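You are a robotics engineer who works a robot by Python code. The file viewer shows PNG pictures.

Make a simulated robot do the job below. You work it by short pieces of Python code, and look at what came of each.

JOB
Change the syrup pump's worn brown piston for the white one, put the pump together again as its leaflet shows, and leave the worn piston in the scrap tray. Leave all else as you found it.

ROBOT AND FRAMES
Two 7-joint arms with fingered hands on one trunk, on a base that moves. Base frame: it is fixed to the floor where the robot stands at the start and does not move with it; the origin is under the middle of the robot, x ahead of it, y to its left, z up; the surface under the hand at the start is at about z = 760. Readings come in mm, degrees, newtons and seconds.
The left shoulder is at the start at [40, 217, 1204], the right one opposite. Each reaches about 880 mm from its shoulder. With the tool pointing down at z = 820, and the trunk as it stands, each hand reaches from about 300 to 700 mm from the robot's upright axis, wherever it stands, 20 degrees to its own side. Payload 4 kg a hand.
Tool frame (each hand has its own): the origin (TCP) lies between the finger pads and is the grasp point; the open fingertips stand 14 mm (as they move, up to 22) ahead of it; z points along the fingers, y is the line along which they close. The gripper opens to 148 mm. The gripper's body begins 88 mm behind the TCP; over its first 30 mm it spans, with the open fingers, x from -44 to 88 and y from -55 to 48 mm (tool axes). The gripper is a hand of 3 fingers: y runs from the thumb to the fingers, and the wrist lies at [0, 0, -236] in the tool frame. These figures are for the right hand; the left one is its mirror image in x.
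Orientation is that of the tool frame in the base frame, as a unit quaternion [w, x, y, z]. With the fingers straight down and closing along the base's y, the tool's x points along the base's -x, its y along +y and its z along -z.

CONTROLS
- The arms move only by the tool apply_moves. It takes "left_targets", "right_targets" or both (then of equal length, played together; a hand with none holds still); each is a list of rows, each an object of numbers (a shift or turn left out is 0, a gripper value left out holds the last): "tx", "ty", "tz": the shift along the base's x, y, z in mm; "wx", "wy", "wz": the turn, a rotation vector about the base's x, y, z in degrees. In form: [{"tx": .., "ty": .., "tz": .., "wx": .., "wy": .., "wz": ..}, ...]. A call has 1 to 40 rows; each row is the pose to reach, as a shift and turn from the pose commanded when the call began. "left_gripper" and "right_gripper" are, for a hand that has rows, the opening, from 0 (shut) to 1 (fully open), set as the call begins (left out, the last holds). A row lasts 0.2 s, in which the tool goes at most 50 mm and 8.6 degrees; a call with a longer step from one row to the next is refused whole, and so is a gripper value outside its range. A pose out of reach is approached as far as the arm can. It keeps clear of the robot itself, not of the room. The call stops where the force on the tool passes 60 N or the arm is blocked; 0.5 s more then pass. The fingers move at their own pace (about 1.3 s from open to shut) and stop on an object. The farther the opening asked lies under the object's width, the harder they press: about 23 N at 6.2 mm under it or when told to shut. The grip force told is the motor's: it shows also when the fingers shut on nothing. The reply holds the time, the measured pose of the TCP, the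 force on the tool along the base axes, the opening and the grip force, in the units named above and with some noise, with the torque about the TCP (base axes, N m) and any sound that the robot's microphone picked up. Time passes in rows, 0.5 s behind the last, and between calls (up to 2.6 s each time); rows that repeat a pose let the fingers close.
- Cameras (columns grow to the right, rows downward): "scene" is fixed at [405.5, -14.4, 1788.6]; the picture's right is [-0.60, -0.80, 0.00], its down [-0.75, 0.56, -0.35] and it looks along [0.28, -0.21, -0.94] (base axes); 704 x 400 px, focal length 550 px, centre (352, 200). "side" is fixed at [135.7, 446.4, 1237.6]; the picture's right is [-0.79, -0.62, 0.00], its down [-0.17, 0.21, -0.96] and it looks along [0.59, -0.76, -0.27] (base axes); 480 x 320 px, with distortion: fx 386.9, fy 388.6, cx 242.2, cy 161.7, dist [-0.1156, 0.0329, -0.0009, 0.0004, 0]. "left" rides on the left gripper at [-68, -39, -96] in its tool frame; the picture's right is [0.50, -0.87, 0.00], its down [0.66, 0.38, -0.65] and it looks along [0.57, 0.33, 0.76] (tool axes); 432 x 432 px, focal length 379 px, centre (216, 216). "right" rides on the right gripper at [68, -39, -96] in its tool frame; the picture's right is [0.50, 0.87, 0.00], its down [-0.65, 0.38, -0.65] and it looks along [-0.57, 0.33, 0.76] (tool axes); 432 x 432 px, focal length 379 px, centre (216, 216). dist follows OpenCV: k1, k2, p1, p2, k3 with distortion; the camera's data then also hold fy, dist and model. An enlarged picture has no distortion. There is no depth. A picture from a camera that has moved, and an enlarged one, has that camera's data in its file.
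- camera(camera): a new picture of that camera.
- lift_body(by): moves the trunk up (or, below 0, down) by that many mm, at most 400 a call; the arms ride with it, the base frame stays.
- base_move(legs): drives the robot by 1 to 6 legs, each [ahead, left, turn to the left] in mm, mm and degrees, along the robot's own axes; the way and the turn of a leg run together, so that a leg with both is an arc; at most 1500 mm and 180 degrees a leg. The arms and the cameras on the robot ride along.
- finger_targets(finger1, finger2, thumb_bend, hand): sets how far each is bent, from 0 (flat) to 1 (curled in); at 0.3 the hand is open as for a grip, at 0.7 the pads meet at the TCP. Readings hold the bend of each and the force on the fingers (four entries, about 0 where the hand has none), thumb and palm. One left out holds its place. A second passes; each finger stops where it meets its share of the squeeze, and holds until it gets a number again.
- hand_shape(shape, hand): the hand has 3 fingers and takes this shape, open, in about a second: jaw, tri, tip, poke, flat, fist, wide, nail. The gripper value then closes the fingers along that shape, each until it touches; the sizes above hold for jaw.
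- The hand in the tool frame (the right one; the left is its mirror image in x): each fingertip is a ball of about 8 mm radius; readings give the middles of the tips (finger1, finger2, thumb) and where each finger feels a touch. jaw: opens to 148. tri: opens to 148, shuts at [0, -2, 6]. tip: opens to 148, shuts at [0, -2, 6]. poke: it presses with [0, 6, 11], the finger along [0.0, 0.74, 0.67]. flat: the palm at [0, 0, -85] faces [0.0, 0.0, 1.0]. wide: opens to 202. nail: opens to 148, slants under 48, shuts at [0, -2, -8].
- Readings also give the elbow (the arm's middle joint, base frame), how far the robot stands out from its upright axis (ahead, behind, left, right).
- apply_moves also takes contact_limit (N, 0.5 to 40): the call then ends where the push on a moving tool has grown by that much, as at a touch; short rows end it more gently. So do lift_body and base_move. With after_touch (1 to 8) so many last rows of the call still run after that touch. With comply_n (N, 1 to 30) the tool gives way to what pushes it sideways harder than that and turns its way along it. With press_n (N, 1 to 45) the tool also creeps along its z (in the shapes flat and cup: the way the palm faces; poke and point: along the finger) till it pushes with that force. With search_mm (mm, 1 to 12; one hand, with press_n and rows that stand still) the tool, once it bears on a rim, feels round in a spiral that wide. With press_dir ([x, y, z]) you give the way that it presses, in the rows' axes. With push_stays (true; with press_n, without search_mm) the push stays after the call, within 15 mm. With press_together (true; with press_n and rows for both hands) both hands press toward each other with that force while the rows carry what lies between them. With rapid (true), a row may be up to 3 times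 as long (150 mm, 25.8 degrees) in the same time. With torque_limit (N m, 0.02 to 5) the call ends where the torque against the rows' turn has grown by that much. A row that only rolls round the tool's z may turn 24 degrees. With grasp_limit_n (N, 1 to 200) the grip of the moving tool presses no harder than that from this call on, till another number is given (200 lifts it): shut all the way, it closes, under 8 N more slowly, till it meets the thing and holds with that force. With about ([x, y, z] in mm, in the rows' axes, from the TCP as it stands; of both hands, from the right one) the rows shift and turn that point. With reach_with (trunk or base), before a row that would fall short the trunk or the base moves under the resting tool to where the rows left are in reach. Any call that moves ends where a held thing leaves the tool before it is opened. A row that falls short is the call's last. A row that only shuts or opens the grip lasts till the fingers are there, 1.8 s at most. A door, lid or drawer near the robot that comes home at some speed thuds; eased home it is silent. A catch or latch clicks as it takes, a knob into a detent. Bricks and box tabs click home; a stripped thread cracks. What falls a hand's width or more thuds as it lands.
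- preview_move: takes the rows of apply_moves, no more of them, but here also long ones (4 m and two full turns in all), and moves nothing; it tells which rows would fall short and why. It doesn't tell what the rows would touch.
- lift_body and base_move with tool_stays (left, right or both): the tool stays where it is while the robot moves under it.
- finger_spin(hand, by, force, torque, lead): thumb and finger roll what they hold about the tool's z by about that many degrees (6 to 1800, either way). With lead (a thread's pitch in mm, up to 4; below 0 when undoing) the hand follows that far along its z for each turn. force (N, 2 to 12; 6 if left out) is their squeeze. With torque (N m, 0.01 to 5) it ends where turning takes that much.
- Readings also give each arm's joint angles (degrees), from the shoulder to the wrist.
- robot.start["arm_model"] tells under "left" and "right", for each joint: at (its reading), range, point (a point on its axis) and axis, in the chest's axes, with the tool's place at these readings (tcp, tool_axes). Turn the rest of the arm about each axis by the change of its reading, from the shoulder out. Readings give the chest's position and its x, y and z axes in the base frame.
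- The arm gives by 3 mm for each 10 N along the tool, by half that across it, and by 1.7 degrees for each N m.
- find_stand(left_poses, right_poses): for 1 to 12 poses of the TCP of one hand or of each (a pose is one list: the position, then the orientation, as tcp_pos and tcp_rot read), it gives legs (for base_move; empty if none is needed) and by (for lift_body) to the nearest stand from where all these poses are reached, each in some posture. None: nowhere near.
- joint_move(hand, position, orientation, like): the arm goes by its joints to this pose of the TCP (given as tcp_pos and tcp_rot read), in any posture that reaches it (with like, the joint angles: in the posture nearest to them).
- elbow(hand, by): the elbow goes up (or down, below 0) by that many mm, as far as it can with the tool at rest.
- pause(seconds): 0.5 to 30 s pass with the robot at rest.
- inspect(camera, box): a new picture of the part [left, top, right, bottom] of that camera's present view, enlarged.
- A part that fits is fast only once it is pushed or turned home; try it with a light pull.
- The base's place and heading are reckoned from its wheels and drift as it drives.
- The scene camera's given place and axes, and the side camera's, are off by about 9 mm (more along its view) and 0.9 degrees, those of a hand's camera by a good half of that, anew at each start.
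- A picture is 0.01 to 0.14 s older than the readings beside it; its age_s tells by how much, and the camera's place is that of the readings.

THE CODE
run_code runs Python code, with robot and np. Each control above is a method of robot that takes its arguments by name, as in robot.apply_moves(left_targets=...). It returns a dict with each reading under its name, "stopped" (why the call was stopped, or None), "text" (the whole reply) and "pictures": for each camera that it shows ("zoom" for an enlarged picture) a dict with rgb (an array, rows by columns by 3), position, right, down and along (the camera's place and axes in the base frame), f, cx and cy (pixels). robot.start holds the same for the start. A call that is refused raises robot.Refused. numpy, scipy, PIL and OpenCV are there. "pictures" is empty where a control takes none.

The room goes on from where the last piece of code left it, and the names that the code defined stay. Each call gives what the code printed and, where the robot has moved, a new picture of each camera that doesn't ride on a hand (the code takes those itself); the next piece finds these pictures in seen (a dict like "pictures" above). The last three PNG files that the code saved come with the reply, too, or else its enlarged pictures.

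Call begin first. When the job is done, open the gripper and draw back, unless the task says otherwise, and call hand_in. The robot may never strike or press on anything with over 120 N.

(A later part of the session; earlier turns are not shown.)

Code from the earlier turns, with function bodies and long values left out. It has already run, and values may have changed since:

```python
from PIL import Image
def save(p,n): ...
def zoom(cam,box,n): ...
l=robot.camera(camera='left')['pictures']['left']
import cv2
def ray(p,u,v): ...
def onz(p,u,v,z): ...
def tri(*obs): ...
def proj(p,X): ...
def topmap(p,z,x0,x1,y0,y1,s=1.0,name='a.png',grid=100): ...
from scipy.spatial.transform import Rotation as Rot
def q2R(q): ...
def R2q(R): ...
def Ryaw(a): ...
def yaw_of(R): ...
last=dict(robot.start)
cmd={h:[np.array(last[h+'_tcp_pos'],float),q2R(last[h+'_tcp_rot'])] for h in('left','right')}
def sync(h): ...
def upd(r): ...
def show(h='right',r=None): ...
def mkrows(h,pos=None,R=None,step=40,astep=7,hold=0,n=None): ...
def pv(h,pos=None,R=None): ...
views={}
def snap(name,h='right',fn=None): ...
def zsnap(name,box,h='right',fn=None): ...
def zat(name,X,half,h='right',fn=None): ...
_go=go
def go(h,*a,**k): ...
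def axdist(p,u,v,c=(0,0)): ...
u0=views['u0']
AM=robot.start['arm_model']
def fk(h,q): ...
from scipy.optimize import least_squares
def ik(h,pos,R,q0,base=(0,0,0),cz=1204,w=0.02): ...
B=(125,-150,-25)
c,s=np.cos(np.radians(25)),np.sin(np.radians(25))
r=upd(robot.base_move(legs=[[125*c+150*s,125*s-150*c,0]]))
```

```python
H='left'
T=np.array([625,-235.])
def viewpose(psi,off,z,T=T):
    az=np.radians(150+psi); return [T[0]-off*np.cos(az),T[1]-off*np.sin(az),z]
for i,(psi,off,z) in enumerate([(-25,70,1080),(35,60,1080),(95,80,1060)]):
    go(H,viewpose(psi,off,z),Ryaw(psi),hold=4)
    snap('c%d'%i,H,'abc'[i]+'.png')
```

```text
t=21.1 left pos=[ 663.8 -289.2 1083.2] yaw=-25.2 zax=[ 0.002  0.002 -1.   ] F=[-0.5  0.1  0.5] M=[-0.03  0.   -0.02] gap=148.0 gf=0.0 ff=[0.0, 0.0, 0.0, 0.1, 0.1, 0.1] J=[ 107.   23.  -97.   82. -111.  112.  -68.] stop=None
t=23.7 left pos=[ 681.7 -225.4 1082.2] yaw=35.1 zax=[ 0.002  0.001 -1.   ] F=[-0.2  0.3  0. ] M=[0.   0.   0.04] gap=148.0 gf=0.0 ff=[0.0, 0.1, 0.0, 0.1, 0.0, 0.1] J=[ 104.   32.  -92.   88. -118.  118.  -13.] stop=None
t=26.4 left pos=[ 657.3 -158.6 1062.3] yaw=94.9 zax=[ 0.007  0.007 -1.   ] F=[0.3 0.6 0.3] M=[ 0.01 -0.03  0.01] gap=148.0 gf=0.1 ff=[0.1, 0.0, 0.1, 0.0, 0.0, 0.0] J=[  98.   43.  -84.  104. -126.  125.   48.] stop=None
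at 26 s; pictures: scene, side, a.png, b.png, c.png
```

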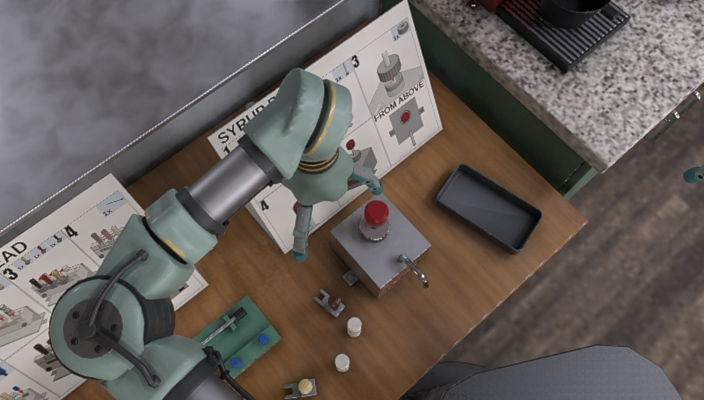

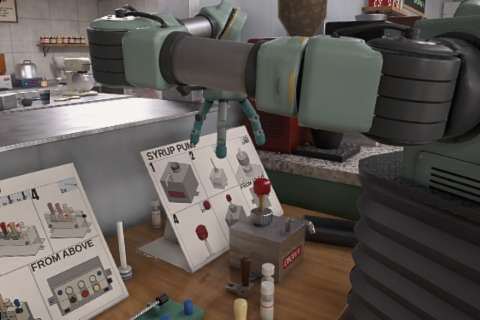

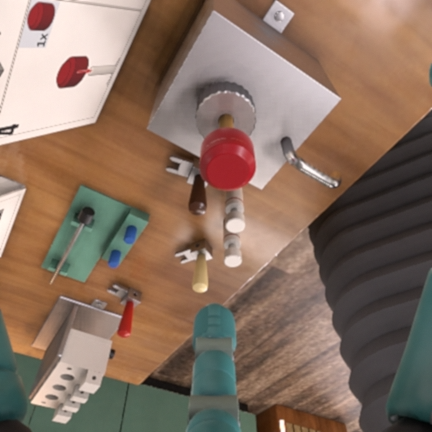

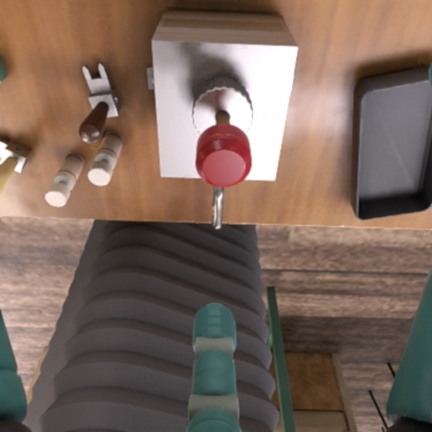

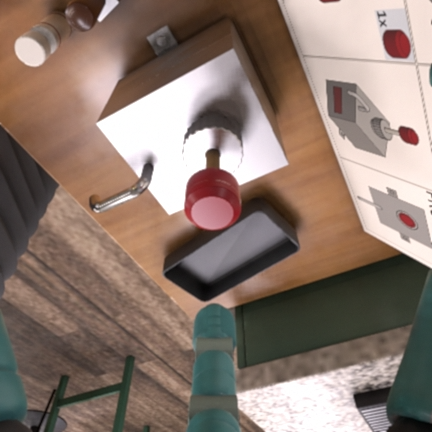

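```python
for i,(psi,off,z) in enumerate([(140,110,1050),(175,60,1030),(185,160,1040)]):
    go(H,viewpose(psi,off,z),Ryaw(psi),hold=4)
    snap('c%d'%(i+3),H,'abc'[i]+'.png')
```

```text
t=28.7 left pos=[ 586.  -125.7 1053.5] yaw=139.9 zax=[-0.001  0.009 -1.   ] F=[ 0.6  0.5 -0.5] M=[-0.01  0.    0.02] gap=148.0 gf=0.1 ff=[0.0, 0.0, 0.0, 0.1, 0.1, 0.1] J=[  89.   48.  -71.  121. -131.  135.  100.] stop=None
t=30.8 left pos=[ 574.6 -197.7 1032.5] yaw=175.1 zax=[-0.004  0.006 -1.   ] F=[-0.4  0.4  0.5] M=[0.01 0.01 0.01] gap=148.0 gf=0.1 ff=[0.0, 0.0, 0.1, 0.0, 0.1, 0.1] J=[  84.   36.  -70.  117. -138.  136.  140.] stop=None
t=32.3 left pos=[ 478.1 -162.2 1043.9] yaw=-175.1 zax=[-0.004  0.01  -1.   ] F=[ 0.9 -0.2 -0.4] M=[0.04 0.02 0.01] gap=148.0 gf=0.1 ff=[0.0, 0.0, 0.0, 0.1, 0.0, 0.1] J=[  81.   33.  -61.  137. -136.  147.  165.] stop=None
at 32 s; pictures: scene, side, a.png, b.png, c.png
```

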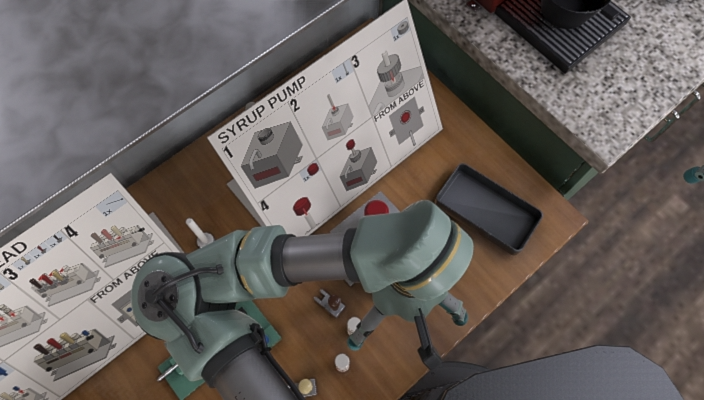

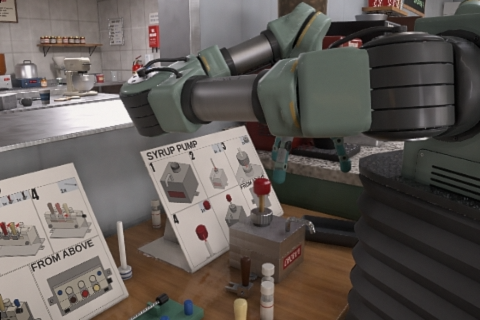

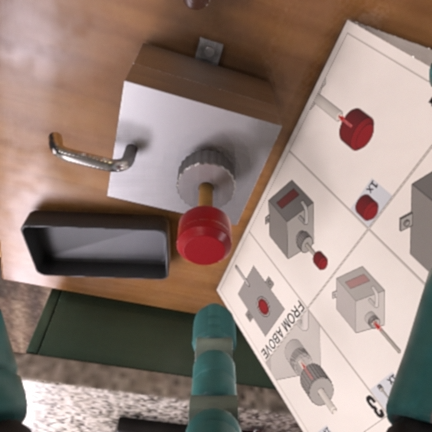

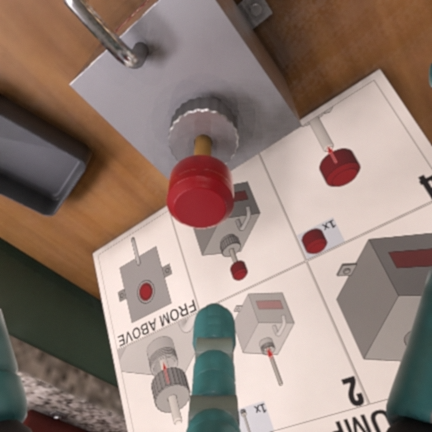

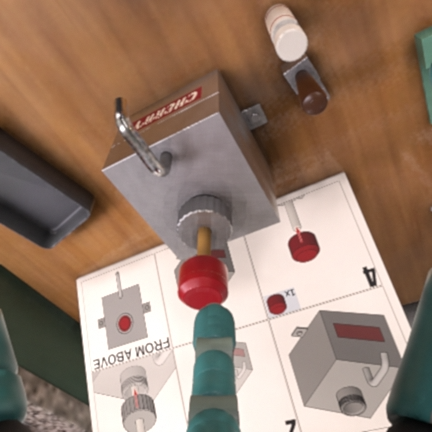

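```python
picks={'c0':dict(C=(213,10),B=(340,98),A=(262,189),D=(147,127)),
'c1':dict(D=(152,40),C=(298,46),B=(275,181),A=(161,177)),
'c2':dict(A=(97,123),D=(234,49),C=(288,163),B=(169,214)),
'c3':dict(A=(124,80),D=(281,125),B=(107,196),LBL=(348,20),LBR=(217,290)),
'c4':dict(B=(70,84),D=(301,124),LBL=(380,69),LBR=(92,253)),
'c5':dict(B=(102,170),A=(219,111),D=(280,221),LBL=(344,172),LBR=(76,279))}
def crops(picks,fn,half=10,S=8,cols=7):
    tiles=[]
    for vn,d in picks.items():
        im=np.asarray(views[vn]['rgb']).astype(np.uint8)
        for k,(u,v) in d.items():
            N=2*half*S
            # continuous coords: pixel i spans [i,i+1]
            xs=(np.arange(N)+0.5)/S-half+u-0.5; ys=(np.arange(N)+0.5)/S-half+v-0.5
            X,Y=np.meshgrid(xs,ys)
            t=cv2.remap(im,X.astype(np.float32),Y.astype(np.float32),cv2.INTER_CUBIC); t=np.ascontiguousarray(t)
            cv2.circle(t,(N//2,N//2),2,(0,255,0),-1)
            cv2.putText(t,vn+k,(2,12),0,0.45,(255,255,0),1); tiles.append(t)
    while len(tiles)%cols: tiles.append(np.zeros_like(tiles[0]))
    Image.fromarray(np.vstack([np.hstack(tiles[i:i+cols]) for i in range(0,len(tiles),cols)])).save(fn)
crops(picks,'a.png')
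```

```text
at 32 s; pictures: a.png
```

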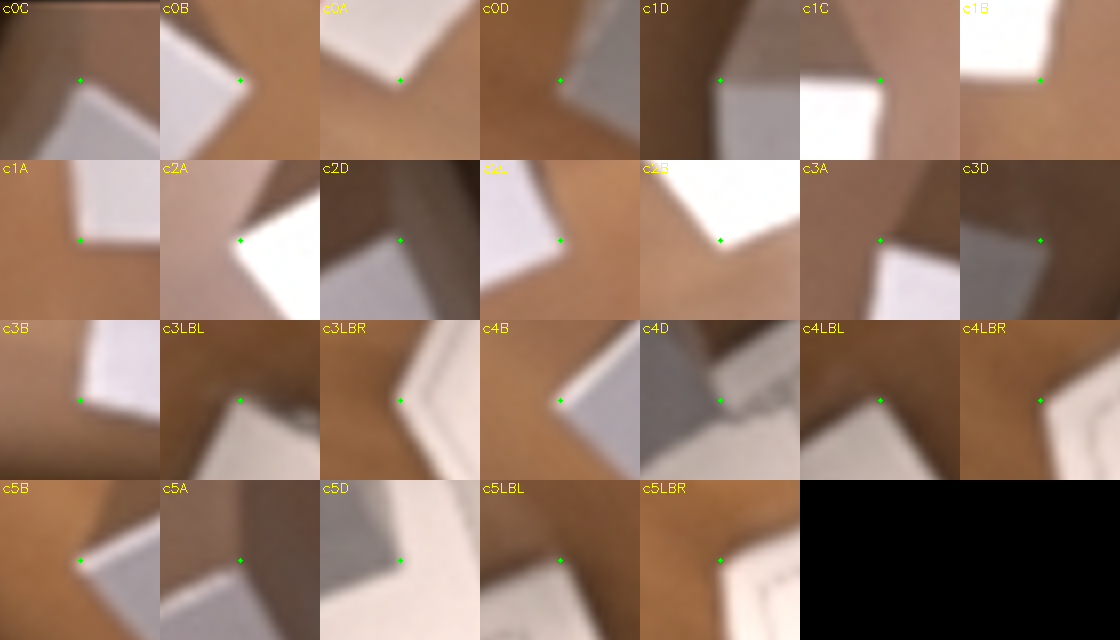

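```python
corr={'c0':dict(C=(0,.3),B=(1.6,.9),A=(-.2,1.1),D=(-.4,2.0)),'c1':dict(D=(-.8,.1),C=(.4,.2),B=(1,-.1),A=(-.4,.5)),
'c2':dict(A=(-1.2,.3),D=(-.3,-1.1),C=(.9,1.3),B=(0,1.2)),'c3':dict(A=(-.2,0),D=(1.3,.6),B=(-.1,.5),LBL=(-.6,-.6),LBR=(-.8,0)),
'c4':dict(B=(-1,.3),D=(.5,1.6),LBL=(.3,-.6),LBR=(.1,.3)),'c5':dict(B=(-.9,.5),A=(-.5,.4),D=(.1,1),LBL=(.2,0),LBR=(.1,0))}
pk={v:{k:np.add(picks[v][k],corr[v][k]) for k in picks[v]} for v in picks}
def adj(p,c):
    # c: shift (camera axes, mm) and turn (camera axes, deg)
    M=np.array([p['right'],p['down'],p['along']],float).T
    M=Rot.from_matrix(M).as_matrix()
    M2=M@Rot.from_rotvec(np.radians(c[3:6])).as_matrix()
    q=dict(p);q['position']=np.array(p['position'])+M@c[:3];q['right'],q['down'],q['along']=M2.T
    return q
names=sorted({k for v in pk.values() for k in v})
X0=np.array([tri(*[(views[v],*pk[v][k]) for v in pk if k in pk[v]])[0] for k in names])
vs=list(pk)
def res(x):
    c=x[:6];X=x[6:6+3*len(names)].reshape(-1,3);dv=x[6+3*len(names):].reshape(-1,6);o=[]
    for j,v in enumerate(vs):
        p=adj(adj(views[v],c),dv[j])
        for k in pk[v]: o+=list((proj(p,X[names.index(k)])-pk[v][k])/0.5)
        o+=list(dv[j]/np.array([.3,.3,.3,.08,.08,.08]))
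    return np.r_[o,c/np.array([4,4,4,.5,.5,.5])]
s=least_squares(res,np.r_[np.zeros(6),X0.ravel(),np.zeros(6*len(vs))])
CAL=s.x[:6];print(CAL.round(2),'rms',np.sqrt(np.mean(s.fun**2)))
cov=np.linalg.inv(s.jac.T@s.jac);print(np.sqrt(np.diag(cov))[:12].round(2))
XP=dict(zip(names,s.x[6:6+3*len(names)].reshape(-1,3)))
for k in XP: print(k,XP[k].round(1))
print(s.x[6+3*len(names):].reshape(-1,6).round(2))
print(np.abs(s.fun).max())
```

```text
[ 0.8  -1.19 -0.95 -0.06  0.09 -0.34] rms 0.46885883635476716
[1.39 2.89 3.2  0.2  0.26 0.27 0.65 0.61 4.61 0.75 0.78 4.64]
A [ 529.5 -182.9  854.1]
B [ 536.6 -302.5  853.9]
C [ 671.  -294.8  853.6]
D [ 664.2 -175.5  853.4]
LBL [706.1 -95.2 757.8]
LBR [ 728.5 -514.   758.7]
[[ 0.06 -0.13  0.04  0.05  0.01  0.03]
 [-0.19  0.05  0.1  -0.04 -0.09 -0.01]
 [ 0.13  0.06 -0.02 -0.02  0.06  0.  ]
 [ 0.14 -0.13  0.02  0.06  0.07  0.02]
 [-0.09  0.03 -0.01  0.01 -0.03 -0.04]
 [-0.05  0.11 -0.15 -0.06 -0.02 -0.  ]]
1.2158656796682408
at 32 s; pictures: none, as the robot has not moved
```

```python
def V(n): return adj(views[n],CAL)
def rays(p,U):
    U=np.asarray(U,float);d=np.array(p['along'])+((U[:,0:1]-p['cx'])/p['f'])*np.array(p['right'])+((U[:,1:2]-p['cy'])/p['f'])*np.array(p['down'])
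    return d/np.linalg.norm(d,axis=1,keepdims=True)
def projs(p,X):
    d=np.array(X,float)-np.array(p['position']);z=d@np.array(p['along'])
    return np.stack([p['cx']+p['f']*(d@np.array(p['right']))/z,p['cy']+p['f']*(d@np.array(p['down']))/z],-1)
def redcontour(p,seed,S=4):
    im=cv2.resize(np.asarray(p['rgb']).astype(np.uint8),None,fx=S,fy=S,interpolation=cv2.INTER_CUBIC)
    hsv=cv2.cvtColor(im,cv2.COLOR_RGB2HSV)
    m=(((hsv[...,0]>168)|(hsv[...,0]<3))&(hsv[...,1]>70)).astype(np.uint8)
    m=cv2.morphologyEx(m,cv2.MORPH_OPEN,np.ones((7,7),np.uint8))
    cs,_=cv2.findContours(m,cv2.RETR_EXTERNAL,cv2.CHAIN_APPROX_NONE)
    c=max(cs,key=lambda c:cv2.pointPolygonTest(c,(seed[0]*S,seed[1]*S),True))
    return (c[:,0,:]+0.5)/S
seeds=dict(c0=(228,160),c1=(224,155),c2=(212,195),c3=(204,235),c4=(200,190),c5=(203,280))
def axisfit(obs,g):
    L=[]
    for p,U in obs:
        d=rays(p,U);o=np.array(p['position']);a0=np.arctan2(g[1]-o[1],g[0]-o[0])
        a=(np.arctan2(d[:,1],d[:,0])-a0+np.pi)%(2*np.pi)-np.pi
        for sg,aa in((1,a.max()),(-1,a.min())):
            n=np.array([-np.sin(a0+aa),np.cos(a0+aa)]); L.append((n[0],n[1],sg,n@o[:2]))
    L=np.array(L);x,*_=np.linalg.lstsq(L[:,:3],L[:,3],rcond=None); return x,(L[:,:3]@x-L[:,3]).round(2)
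print(axisfit([(V(n),redcontour(views[n],seeds[n])) for n in seeds],(625,-235)))
print(tri((V('c0'),228,170),(V('c1'),224,167),(V('c2'),212,213),(V('c3'),204,250),(V('c4'),200,208),(V('c5'),203,297)))
def overlay(p,circs,fn,box=None,S=1,lines=()):
    im=np.asarray(p['rgb']).astype(np.uint8)
    if box is None: box=[0,0,im.shape[1],im.shape[0]]
    x0,y0,x1,y1=[int(b) for b in box];im=np.ascontiguousarray(cv2.resize(im[y0:y1,x0:x1],None,fx=S,fy=S,interpolation=cv2.INTER_CUBIC))
    t=np.linspace(0,2*np.pi,48,endpoint=False)
    for (x,y,z,r) in circs:
        U=(projs(p,np.stack([x+r*np.cos(t),y+r*np.sin(t),z+0*t],1))-[x0,y0])*S-0.5
        for u in U: cv2.circle(im,(int(round(u[0]*16)),int(round(u[1]*16))),12,(0,255,0),-1,cv2.LINE_AA,4)
    for a,b in lines:
        U=(projs(p,np.array([a,b],float))-[x0,y0])*S-0.5
        cv2.line(im,tuple(int(round(k*16)) for k in U[0]),tuple(int(round(k*16)) for k in U[1]),(0,255,255),1,cv2.LINE_AA,4)
    if fn: Image.fromarray(im).save(fn)
    return im
zat('z5',[622,-236,905],55,H,'a.png')
```

```text
(array([ 618.07798286, -237.13776244,   20.13995115]), array([-0.53, -1.09, -1.25, -2.83,  0.4 , -0.69,  2.33,  0.67, -7.2 ,
       -0.72,  1.14, -0.46]))
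(array([ 617.8, -238.1,  959.3]), [0.1, 1.2, 0.8, 0.7, 1.0, 1.6])
at 32 s; pictures: a.png
```

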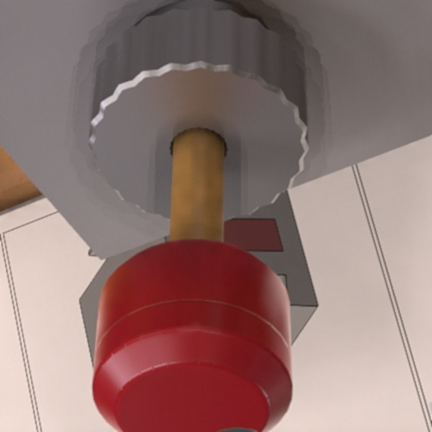

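```python
ax=np.array([617.8,-238.0])
p=V('z5')
def zonaxis(p,u,v,ax,r=0):
    # height where the ray passes at radial offset r (toward camera +) from the axis
    o,d=ray(p,u,v);h=np.linalg.norm(d[:2]);t=((ax-o[:2])@(d[:2]/h)-r)/h;X=o+d*t
    n=np.array([-d[1],d[0]])/h
    return round(X[2],1),round(float((X[:2]-ax)@n),1)
print('collar top L,R',zonaxis(p,90,146,ax),zonaxis(p,307,148,ax))
print('hole',zonaxis(p,169,150,ax),zonaxis(p,228,150,ax))
print('rod',zonaxis(p,171,200,ax),zonaxis(p,224,200,ax))
print('knob',zonaxis(p,93,385,ax),zonaxis(p,292,385,ax))
print('collar near top',zonaxis(p,200,64,ax,24),'near bottom',zonaxis(p,203,10,ax,24))
print('knob bottom near',zonaxis(p,195,240,ax,18),'seam',zonaxis(p,195,299,ax,18),'chamfer',zonaxis(p,193,330,ax,18),'top',zonaxis(p,193,361,ax,14))
C=[(*ax,882,24),(*ax,959.3,13.5),(*ax,954,18),(*ax,933,18),(*ax,854,19)]
ims=[]
for n in['c0','c1','c2','c3','c4','c5']:
    u,v=proj(V(n),[*ax,915]); ims.append(overlay(V(n),C,None,[u-55,v-85,u+55,v+85][:2]+[int(u-55)+110,int(v-85)+170],3))
Image.fromarray(np.vstack([np.hstack(ims[:3]),np.hstack(ims[3:])])).save('a.png')
z=zoom('side',[232,170,292,240],'b.png')
```

```text
collar top L,R (np.float64(887.0), -24.5) (np.float64(885.8), 26.0)
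hole (np.float64(885.0), -6.2) (np.float64(884.5), 7.6)
rod (np.float64(901.4), -5.1) (np.float64(901.0), 6.8)
knob (np.float64(954.8), -18.7) (np.float64(953.8), 20.6)
collar near top (np.float64(882.0), 0.5) near bottom (np.float64(862.1), 0.8)
knob bottom near (np.float64(930.6), 0.5) seam (np.float64(946.3), 0.9) chamfer (np.float64(954.1), 0.7) top (np.float64(958.3), 0.8)
b.png (320, 480, 3)
at 32 s; pictures: a.png, b.png
```

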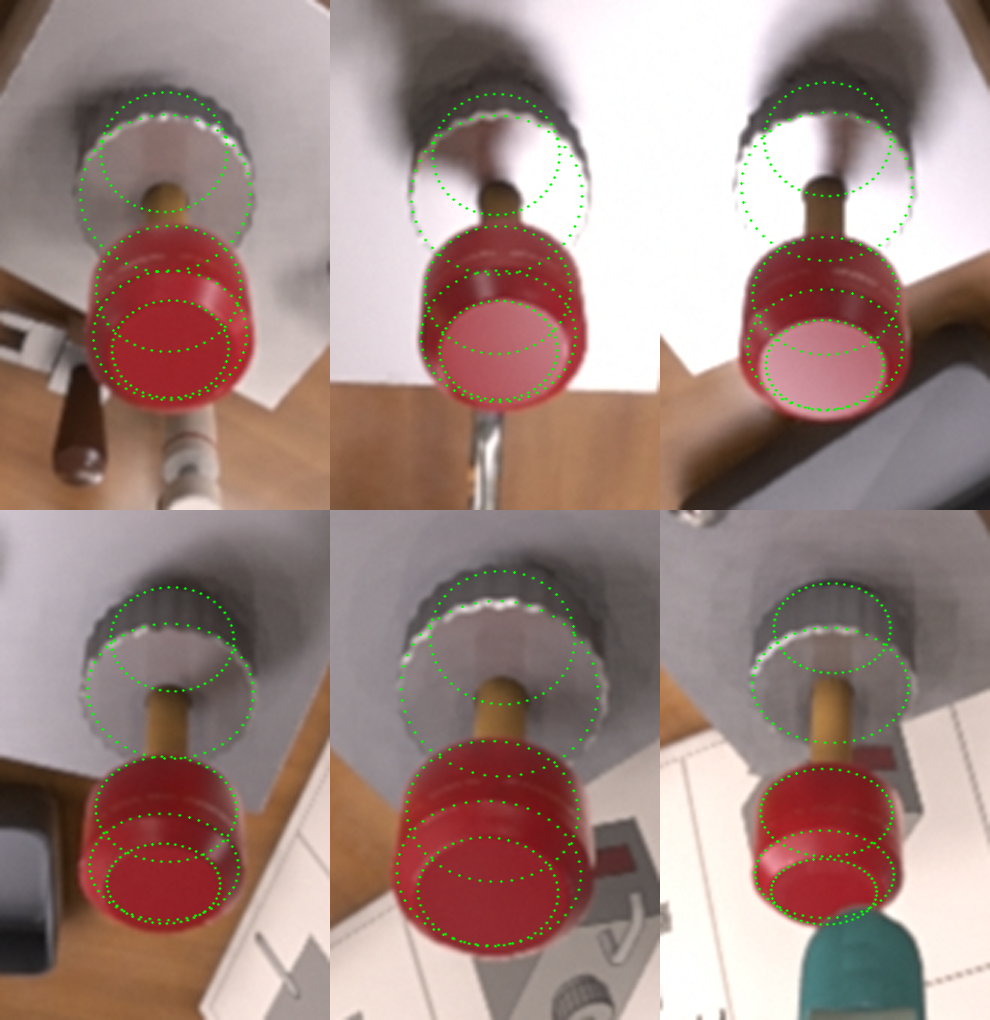

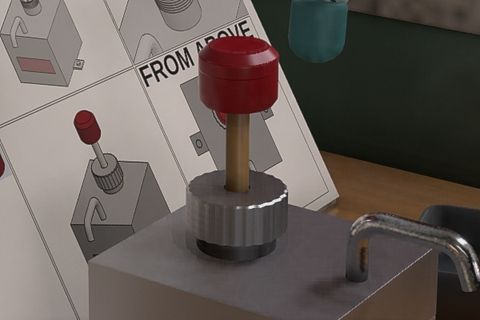

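```python
go(H,[560,-200,1050],Ryaw(140))
for sh in['jaw','tri','tip']:
    upd(robot.hand_shape(shape=sh,hand=H))
    for g in[0.45,0.34,0.27,0.08]:
        r=go(H,grip=g,hold=3,quiet=True); print(sh,g,r['left_finger_gap'],r['left_fingertips'],r['left_bend'])
        if g==0.34 : 
            zoom('side',[230,100,350,200],{'jaw':'a','tri':'b','tip':'c'}[sh]+'.png')
show(H)
```

```text
t=34.2 left pos=[ 558.  -197.6 1052.9] yaw=140.0 zax=[-0.003  0.01  -1.   ] F=[-0.2  0.9  0. ] M=[0.04 0.05 0.  ] gap=148.0 gf=0.0 ff=[0.0, 0.0, 0.0, 0.0, 0.0, 0.0] J=[  91.   36.  -74.  119. -129.  131.  112.] stop=None
jaw 0.45 65.8 [[-35.4, 21.5, 5.9], [35.5, 21.1, 5.4], [0.3, -41.0, 5.7]] [0.52, 0.52, 0.52]
jaw 0.34 48.9 [[-29.5, 15.9, 5.7], [28.6, 16.2, 6.3], [-0.3, -33.3, 5.8]] [0.56, 0.56, 0.57]
a.png (320, 480, 3)
jaw 0.27 39.2 [[-24.9, 13.5, 6.2], [23.7, 13.9, 5.6], [0.5, -28.1, 6.1]] [0.59, 0.59, 0.59]
jaw 0.08 11.4 [[-12.1, 6.9, 6.5], [12.4, 6.8, 5.9], [0.3, -13.4, 5.7]] [0.67, 0.67, 0.67]
tri 0.45 66.8 [[-35.9, 20.6, 5.8], [35.8, 20.3, 5.8], [0.2, -42.3, 5.4]] [0.52, 0.52, 0.52]
tri 0.34 49.7 [[-29.6, 15.5, 5.1], [28.8, 16.2, 6.2], [-0.5, -32.5, 6.3]] [0.56, 0.56, 0.56]
b.png (320, 480, 3)
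tri 0.27 39.7 [[-24.4, 14.6, 5.7], [24.4, 13.8, 6.3], [0.3, -28.0, 6.2]] [0.59, 0.59, 0.59]
tri 0.08 12.7 [[-11.3, 5.9, 5.3], [10.7, 6.4, 5.2], [-0.1, -12.9, 4.9]] [0.68, 0.68, 0.66]
tip 0.45 66.6 [[-35.2, 19.6, 6.2], [35.0, 20.4, 6.5], [-0.4, -42.3, 6.7]] [0.52, 0.52, 0.52]
tip 0.34 48.8 [[-29.3, 16.2, 6.4], [29.7, 15.6, 6.9], [0.1, -33.3, 6.0]] [0.56, 0.56, 0.57]
c.png (320, 480, 3)
tip 0.27 39.1 [[-24.6, 13.8, 5.5], [24.0, 13.9, 5.8], [0.6, -27.7, 5.7]] [0.59, 0.59, 0.59]
tip 0.08 10.7 [[-11.9, 7.5, 5.8], [11.4, 6.7, 5.5], [0.3, -14.0, 5.8]] [0.67, 0.67, 0.67]
t=58.8 left pos=[ 557.8 -197.6 1053.1] yaw=140.1 zax=[-0.001  0.009 -1.   ] F=[0.  0.4 0.2] M=[-0.03 -0.01  0.01] gap=10.7 gf=0.1 ff=[0.0, 0.0, 0.1, 0.1, 0.1, 0.1] J=[  91.   36.  -74.  119. -129.  131.  112.] stop=None
at 59 s; pictures: scene, side, a.png, b.png, c.png
```

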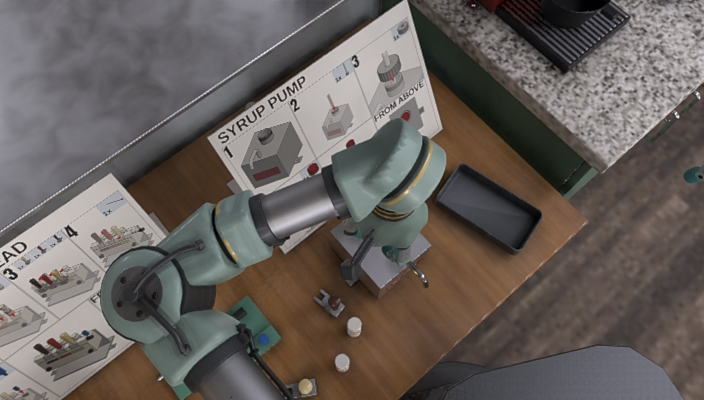

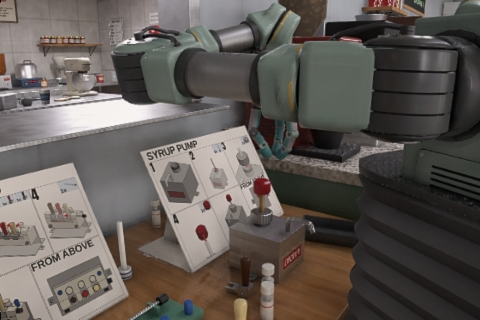

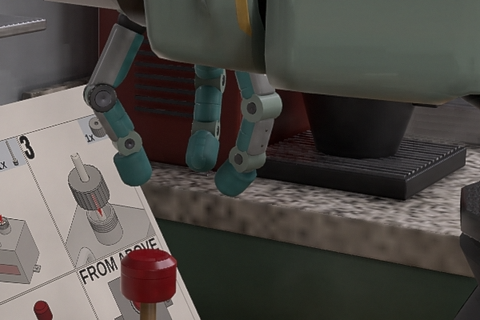

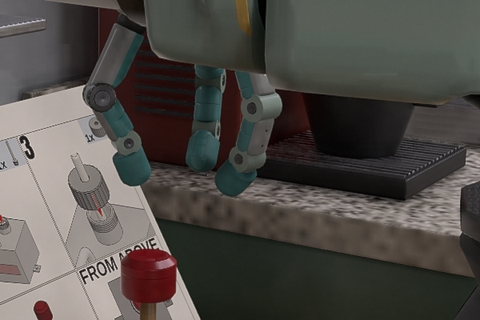

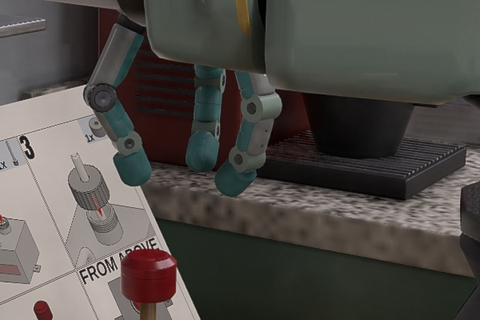

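```python
print('spout base',tri((V('c0'),286,141),(V('c2'),149,168),(V('c3'),131,150),(V('c4'),140,50),(V('c5'),165,158)))
print('spout bend',tri((V('c0'),290,158),(V('c2'),141,187),(V('c3'),122,165),(V('c4'),131,62),(V('c5'),158,172)))
print('bolt',tri((V('c2'),161,41),(V('c3'),209,50),(V('c4'),256,9),(V('c5'),254,117)))
def fine(h,pos,R,k=2,tol=0.4,**kw):
    for i in range(k):
        sync(h); r=go(h,pos,R,hold=2,quiet=True,**kw)
        e=np.linalg.norm(np.array(last[h+'_tcp_pos'])-pos); ea=np.degrees((q2R(last[h+'_tcp_rot'])*R.inv()).magnitude())
        if r['stopped'] or (e<tol and ea<0.25): break
    show(h); return r
upd(robot.hand_shape(shape='tri',hand=H))
go(H,[*ax,1010],Ryaw(150),grip=0.43)
fine(H,[*ax,985],Ryaw(150))
snap('k0',H,'a.png')
z=zoom('side',[222,140,302,230],'b.png')
```

```text
spout base (array([ 548.1, -242.1,  855.4]), [0.6, 0.7, 1.0, 0.3, 0.4])
spout bend (array([ 545.2, -241.9,  883. ]), [2.5, 1.3, 0.7, 1.3, 1.9])
bolt (array([ 592.8, -167.1,  758.4]), [1.0, 0.3, 1.1, 1.2])
t=61.1 left pos=[ 616.8 -235.2 1011.8] yaw=150.0 zax=[-0.002  0.007 -1.   ] F=[-0.3  0.   0.5] M=[ 0.   -0.03  0.03] gap=82.9 gf=0.1 ff=[0.1, 0.0, 0.0, 0.0, 0.0, 0.1] J=[  87.   32.  -78.  104. -134.  126.  113.] stop=None
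t=63.0 left pos=[ 617.6 -237.1  986.2] yaw=150.0 zax=[-0.001 -0.002 -1.   ] F=[ 0.2  0.1 -0.4] M=[ 0.02 -0.02  0.04] gap=63.2 gf=0.2 ff=[0.1, 0.0, 0.1, 0.1, 0.0, 0.0] J=[  84.   32.  -78.  104. -136.  123.  114.] stop=None
b.png (320, 480, 3)
at 63 s; pictures: scene, side, a.png, b.png
```

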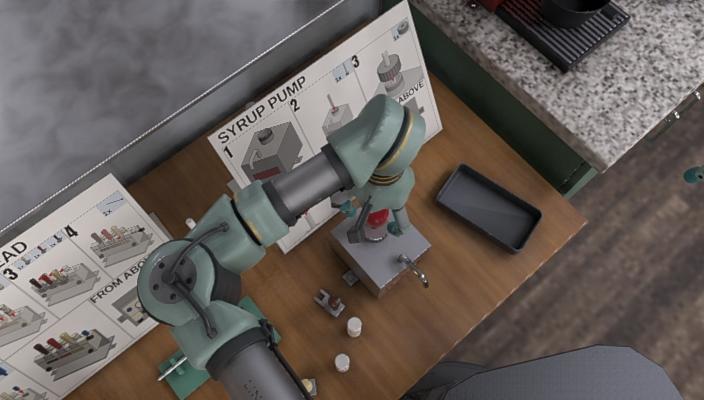

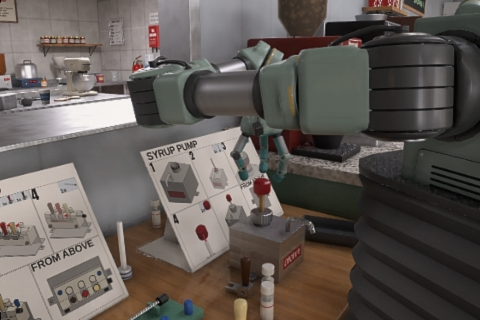

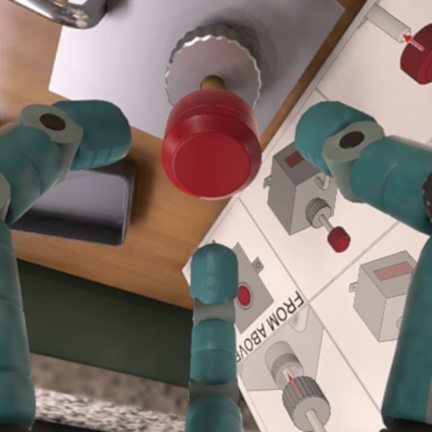

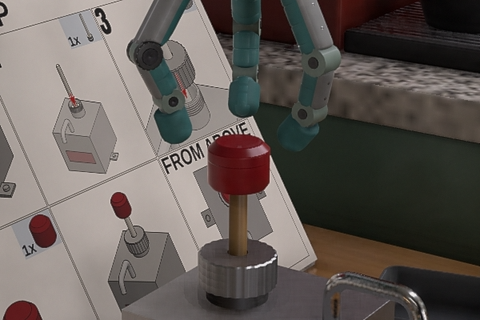

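```python
def tipsW(h='left',r=None):
    r=r or last; return q2R(r[h+'_tcp_rot']).apply(np.array(r[h+'_fingertips']))+np.array(r[h+'_tcp_pos'])
def sphere_ov(p,Xs,rad,S=2):
    im=np.ascontiguousarray(cv2.resize(np.asarray(p['rgb']).astype(np.uint8),None,fx=S,fy=S,interpolation=cv2.INTER_CUBIC))
    for X in Xs:
        d=X-p['position'];L=np.linalg.norm(d);d/=L;e1=np.cross(d,[0,0,1.]);e1/=np.linalg.norm(e1);e2=np.cross(d,e1)
        t=np.linspace(0,2*np.pi,36)[:,None]
        for u in projs(p,X+rad*(np.cos(t)*e1+np.sin(t)*e2))*S-0.5: cv2.circle(im,(int(u[0]*16),int(u[1]*16)),16,(255,255,0),-1,cv2.LINE_AA,4)
    return im
tw=tipsW();print(tw)
p=V('k0');p2=dict(p);p2['position']=p['position']+[0,0,5.5]
Image.fromarray(np.vstack([sphere_ov(p,tw,8)[150:650],sphere_ov(p2,tw,8)[150:650]])).save('a.png')
```

```text
[[ 578.31148847 -237.74363761  979.92157726]
 [ 637.91400947 -270.90991064  979.75477216]
 [ 638.17735439 -202.68986741  980.42286736]]
at 63 s; pictures: a.png
```

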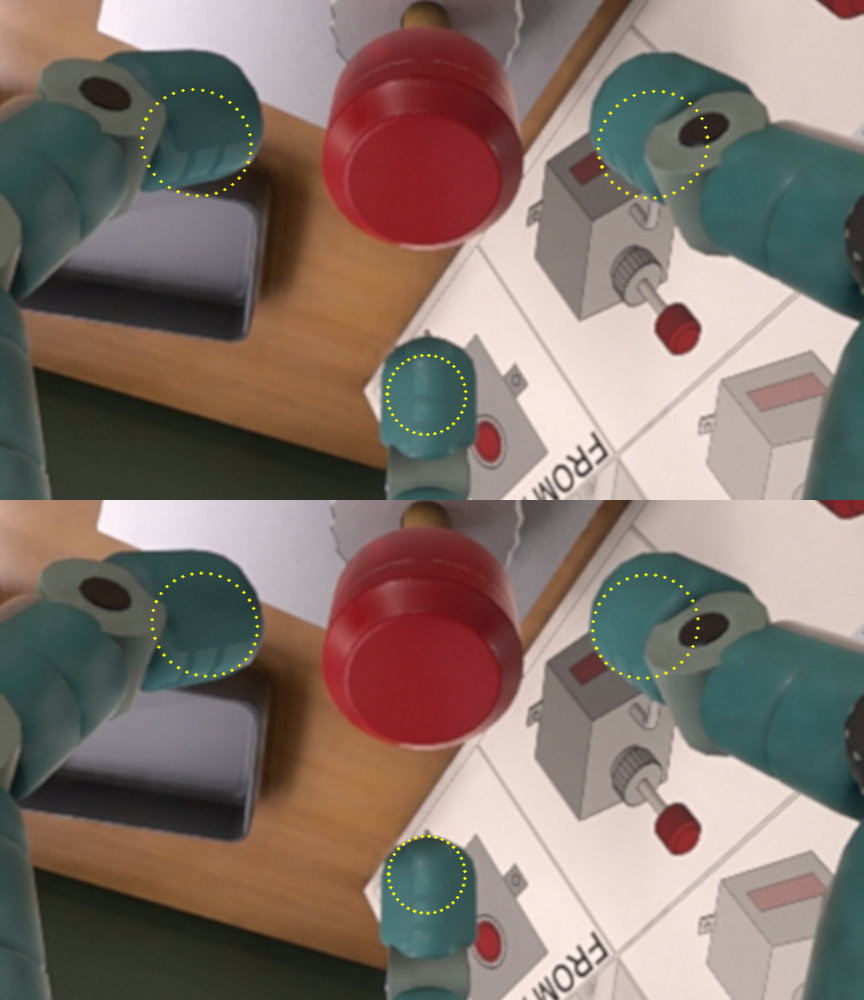

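```python
CAL[:3]+=[0,3.25,-3.8]
go(H,cmd[H][0]+[0,0,-32],step=10,hold=1,contact_limit=5)
fine(H,[*ax,954],Ryaw(150))
r=go(H,grip=0,hold=4,grasp_limit_n=20)
print(r['text'])
snap('k1',H,'a.png')
z=zoom('side',[232,160,292,230],'b.png')
```

```text
t=64.7 left pos=[ 619.2 -237.7  954.1] yaw=150.0 zax=[-0.001 -0.002 -1.   ] F=[ 0.6  0.2 -0.4] M=[ 0.   -0.02 -0.01] gap=63.2 gf=0.1 ff=[0.1, 0.1, 0.1, 0.0, 0.1, 0.0] J=[  80.   32.  -79.  104. -138.  120.  115.] stop=None
t=66.1 left pos=[ 615.9 -237.4  955. ] yaw=149.9 zax=[-0.002 -0.001 -1.   ] F=[0.3 0.2 1. ] M=[-0.02  0.03 -0.01] gap=63.2 gf=0.0 ff=[0.0, 0.0, 0.0, 0.0, 0.0, 0.0] J=[  80.   32.  -79.  105. -138.  121.  115.] stop=None
t=68.1 left pos=[ 616.  -237.5  954.9] yaw=149.9 zax=[-0.002 -0.001 -1.   ] F=[ 0.1 -0.3 -0.5] M=[ 0.    0.   -0.01] gap=35.9 gf=14.3 ff=[11.6, 12.4, 0.1, 0.0, 12.4, 0.0] J=[  80.   32.  -79.  105. -138.  121.  115.] stop=None
time: 68.1
left_tcp_pos: [616.0, -237.5, 954.9]
left_tcp_rot: [0.001, 0.966, -0.26, -0.001]
left_force: [0.1, -0.3, -0.5]
left_mean force: [0.05, 0.15, -0.05]
left_moment: [0.0, 0.0, -0.01]
left_finger_gap: 35.9
left_finger_force: 14.3
left_shape: tri
left_bend: [0.62, 0.61, 0.6]
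left_finger forces: [11.6, 12.4, 0.1, 0.0, 12.4, 0.0]
left_fingertips: [[-20.5, 12.6, 5.0], [22.6, 13.4, 6.3], [0.2, -25.9, 5.0]]
left_touch: [[-15.4, 9.5, 5.3], [17.8, 8.9, 5.9], [-1.1, -21.0, 4.6]]
left_joint angles: [80.5, 31.9, -78.9, 104.7, -137.8, 120.8, 115.2]
left_elbow: [615.8, 41.4, 1156.3]
right_tcp_pos: [274.4, -586.9, 1099.9]
right_tcp_rot: [-0.001, 0.215, 0.977, 0.0]
right_force: [-1.1, 0.5, -0.1]
right_mean force: [0.1, 0.0, -0.03]
right_moment: [0.01, -0.05, -0.01]
right_finger_gap: 148.1
right_finger_force: 0.0
right_shape: jaw
right_bend: [0.3, 0.3, 0.3]
right_finger forces: [0.0, 0.1, 0.0, 0.0, 0.0, 0.1]
right_fingertips: [[71.0, 40.9, 5.8], [-71.1, 40.7, 5.1], [0.3, -82.2, 6.7]]
right_joint angles: [-28.9, 113.3, 45.7, 132.0, -98.6, 105.0, 112.3]
right_elbow: [15.9, -700.8, 1339.8]
left joints allow a turn about the tool's z of: [300.0, -70.0]
trunk travel left (down, up): [-375.0, 130.0]
robot x, y, heading: [123.9, -147.2, -25.3]
stands out: [541.0, 276.0, 451.0, 621.0]
chest position: [128.4, -153.6, 1204.9]
chest axes: [[0.9051, -0.4251, -0.0039], [0.4252, 0.9051, 0.0009], [0.0031, -0.0025, 1.0]]
b.png (320, 480, 3)
at 68 s; pictures: scene, side, a.png, b.png
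```

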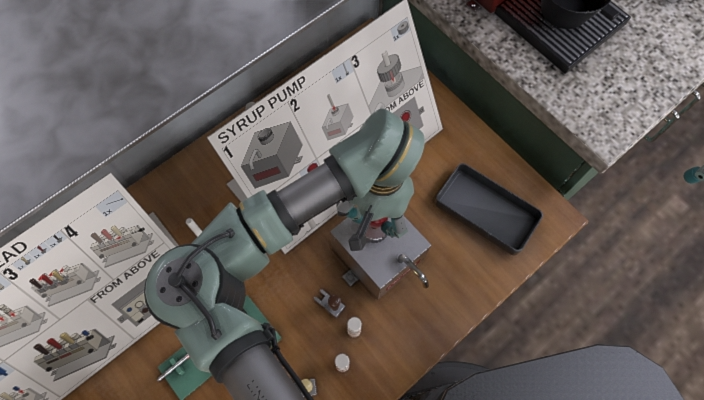

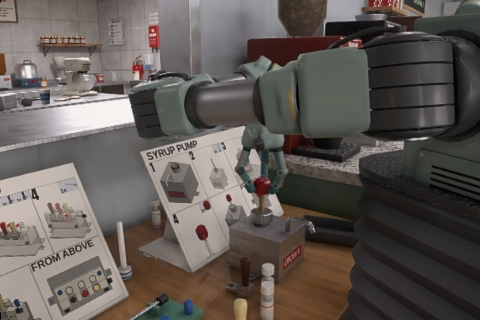

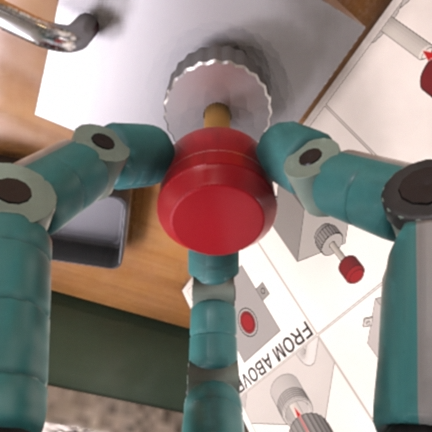

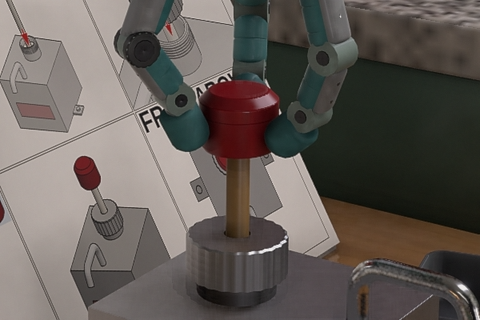

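```python
def brief(h='left'):
    r=last; print(f"t={r['time']} pos={np.round(r[h+'_tcp_pos'],1)} yaw={yaw_of(q2R(r[h+'_tcp_rot'])):.1f} F={r[h+'_force']} M={r[h+'_moment']} gap={r[h+'_finger_gap']} gf={r[h+'_finger_force']} stop={r.get('stopped')}",[ln for ln in r['text'].split('\n') if any(w in ln.lower() for w in('sound','heard','click','thud','short','crack'))])
for i in range(6):
    r=go(H,cmd[H][0]+[0,0,2],hold=0,quiet=True); brief()
    if r['stopped'] or abs(r['left_force'][2])>18: break
snap('k2',H,'a.png')
z=zoom('side',[232,160,292,230],'b.png')
```

```text
t=68.7 pos=[ 616.1 -237.7  956.3] yaw=149.9 F=[-0.2, -0.3, 0.3] M=[0.01, 0.01, 0.0] gap=35.9 gf=14.5 stop=None []
t=69.4 pos=[ 616.6 -238.3  959.7] yaw=149.9 F=[-0.3, 0.0, 0.2] M=[0.0, -0.03, 0.0] gap=35.9 gf=13.6 stop=None []
t=70.2 pos=[ 614.6 -237.6  960.2] yaw=149.9 F=[0.2, -0.4, -0.1] M=[0.02, 0.0, 0.0] gap=35.9 gf=14.5 stop=None []
t=70.7 pos=[ 616.1 -238.8  963.6] yaw=149.9 F=[0.0, -0.7, -0.6] M=[0.01, -0.02, -0.04] gap=35.9 gf=13.6 stop=None []
t=71.2 pos=[ 616.  -236.   964.9] yaw=149.9 F=[0.0, -0.4, 0.3] M=[-0.02, -0.02, 0.01] gap=35.9 gf=13.8 stop=None []
t=71.7 pos=[ 616.4 -238.7  966.4] yaw=149.9 F=[-0.1, 0.4, 0.5] M=[0.02, 0.04, 0.0] gap=35.9 gf=13.6 stop=None []
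b.png (320, 480, 3)
at 72 s; pictures: scene, side, a.png, b.png
```

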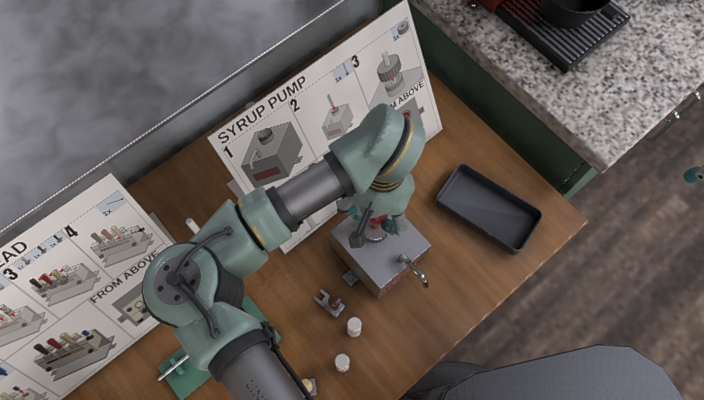

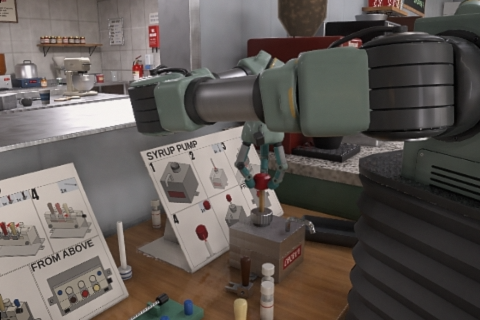

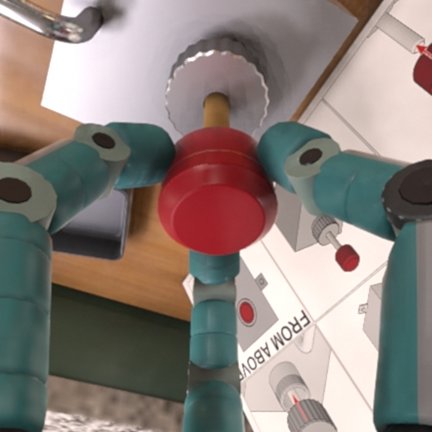

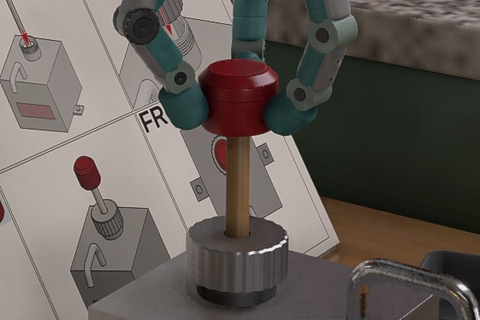

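```python
r=go(H,cmd[H][0]+[0,0,14],step=2,hold=0,quiet=True,contact_limit=6); brief()
z=zoom('side',[232,160,292,230],'b.png')
```

```text
t=73.5 pos=[ 616.  -238.1  981.2] yaw=149.9 F=[1.0, 1.1, -0.6] M=[0.05, -0.01, 0.01] gap=35.9 gf=14.0 stop=None []
b.png (320, 480, 3)
at 73 s; pictures: scene, side, b.png
```

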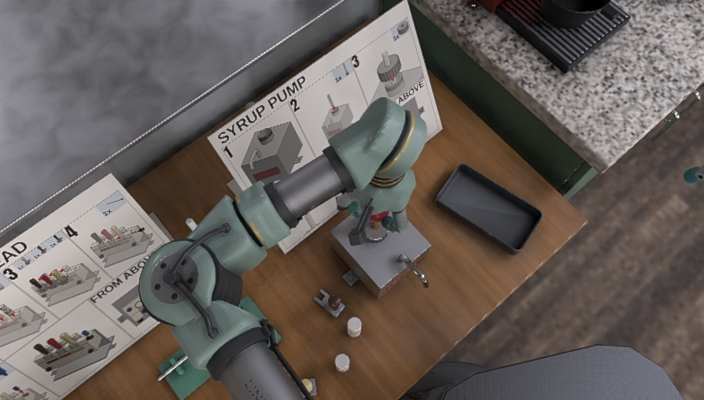

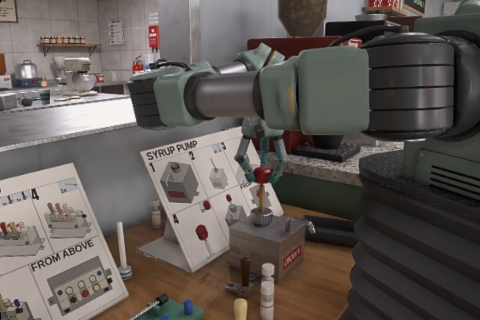

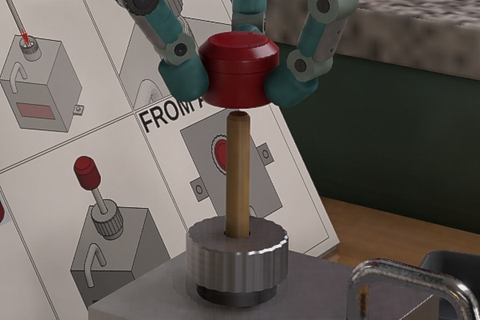

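```python
go(H,[616,-238,1030],step=20)
topmap(V('c1'),760,330,760,-620,50,1.4,'a.png',50)
topmap(V('c2'),760,330,760,-620,50,1.4,'b.png',50)
print(tri((V('c2'),203,300),(V('c3'),38,275)),tri((V('c2'),164,270),(V('c3'),22,226),(V('c1'),356,217)),tri((V('c2'),298,247),(V('c3'),168,276)),tri((V('c2'),263,201),(V('c3'),168,220),(V('c1'),358,84)))
print('spout tip',tri((V('c0'),335,183),(V('c2'),94,203),(V('c3'),55,140)))
```

```text
t=74.5 left pos=[ 615.4 -237.2 1032.1] yaw=149.9 zax=[-0.002 -0.001 -1.   ] F=[ 0.4  0.  -1. ] M=[ 0.02  0.02 -0.01] gap=35.9 gf=13.9 ff=[11.0, 12.0, 0.1, 0.0, 13.4, 0.0] J=[  89.   32.  -77.  104. -133.  128.  112.] stop=None
(array([ 464.2, -527.1,  796.7]), [3.9, 3.9]) (array([ 438.1, -445. ,  788.4]), [2.8, 4.4, 1.7]) (array([ 637.4, -467.1,  799.4]), [0.3, 0.3]) (array([ 614.6, -391.9,  770.4]), [2.8, 1.7, 1.2])
spout tip (array([ 488.5, -242.7,  880.8]), [0.4, 0.8, 0.5])
at 74 s; pictures: scene, side, a.png, b.png
```

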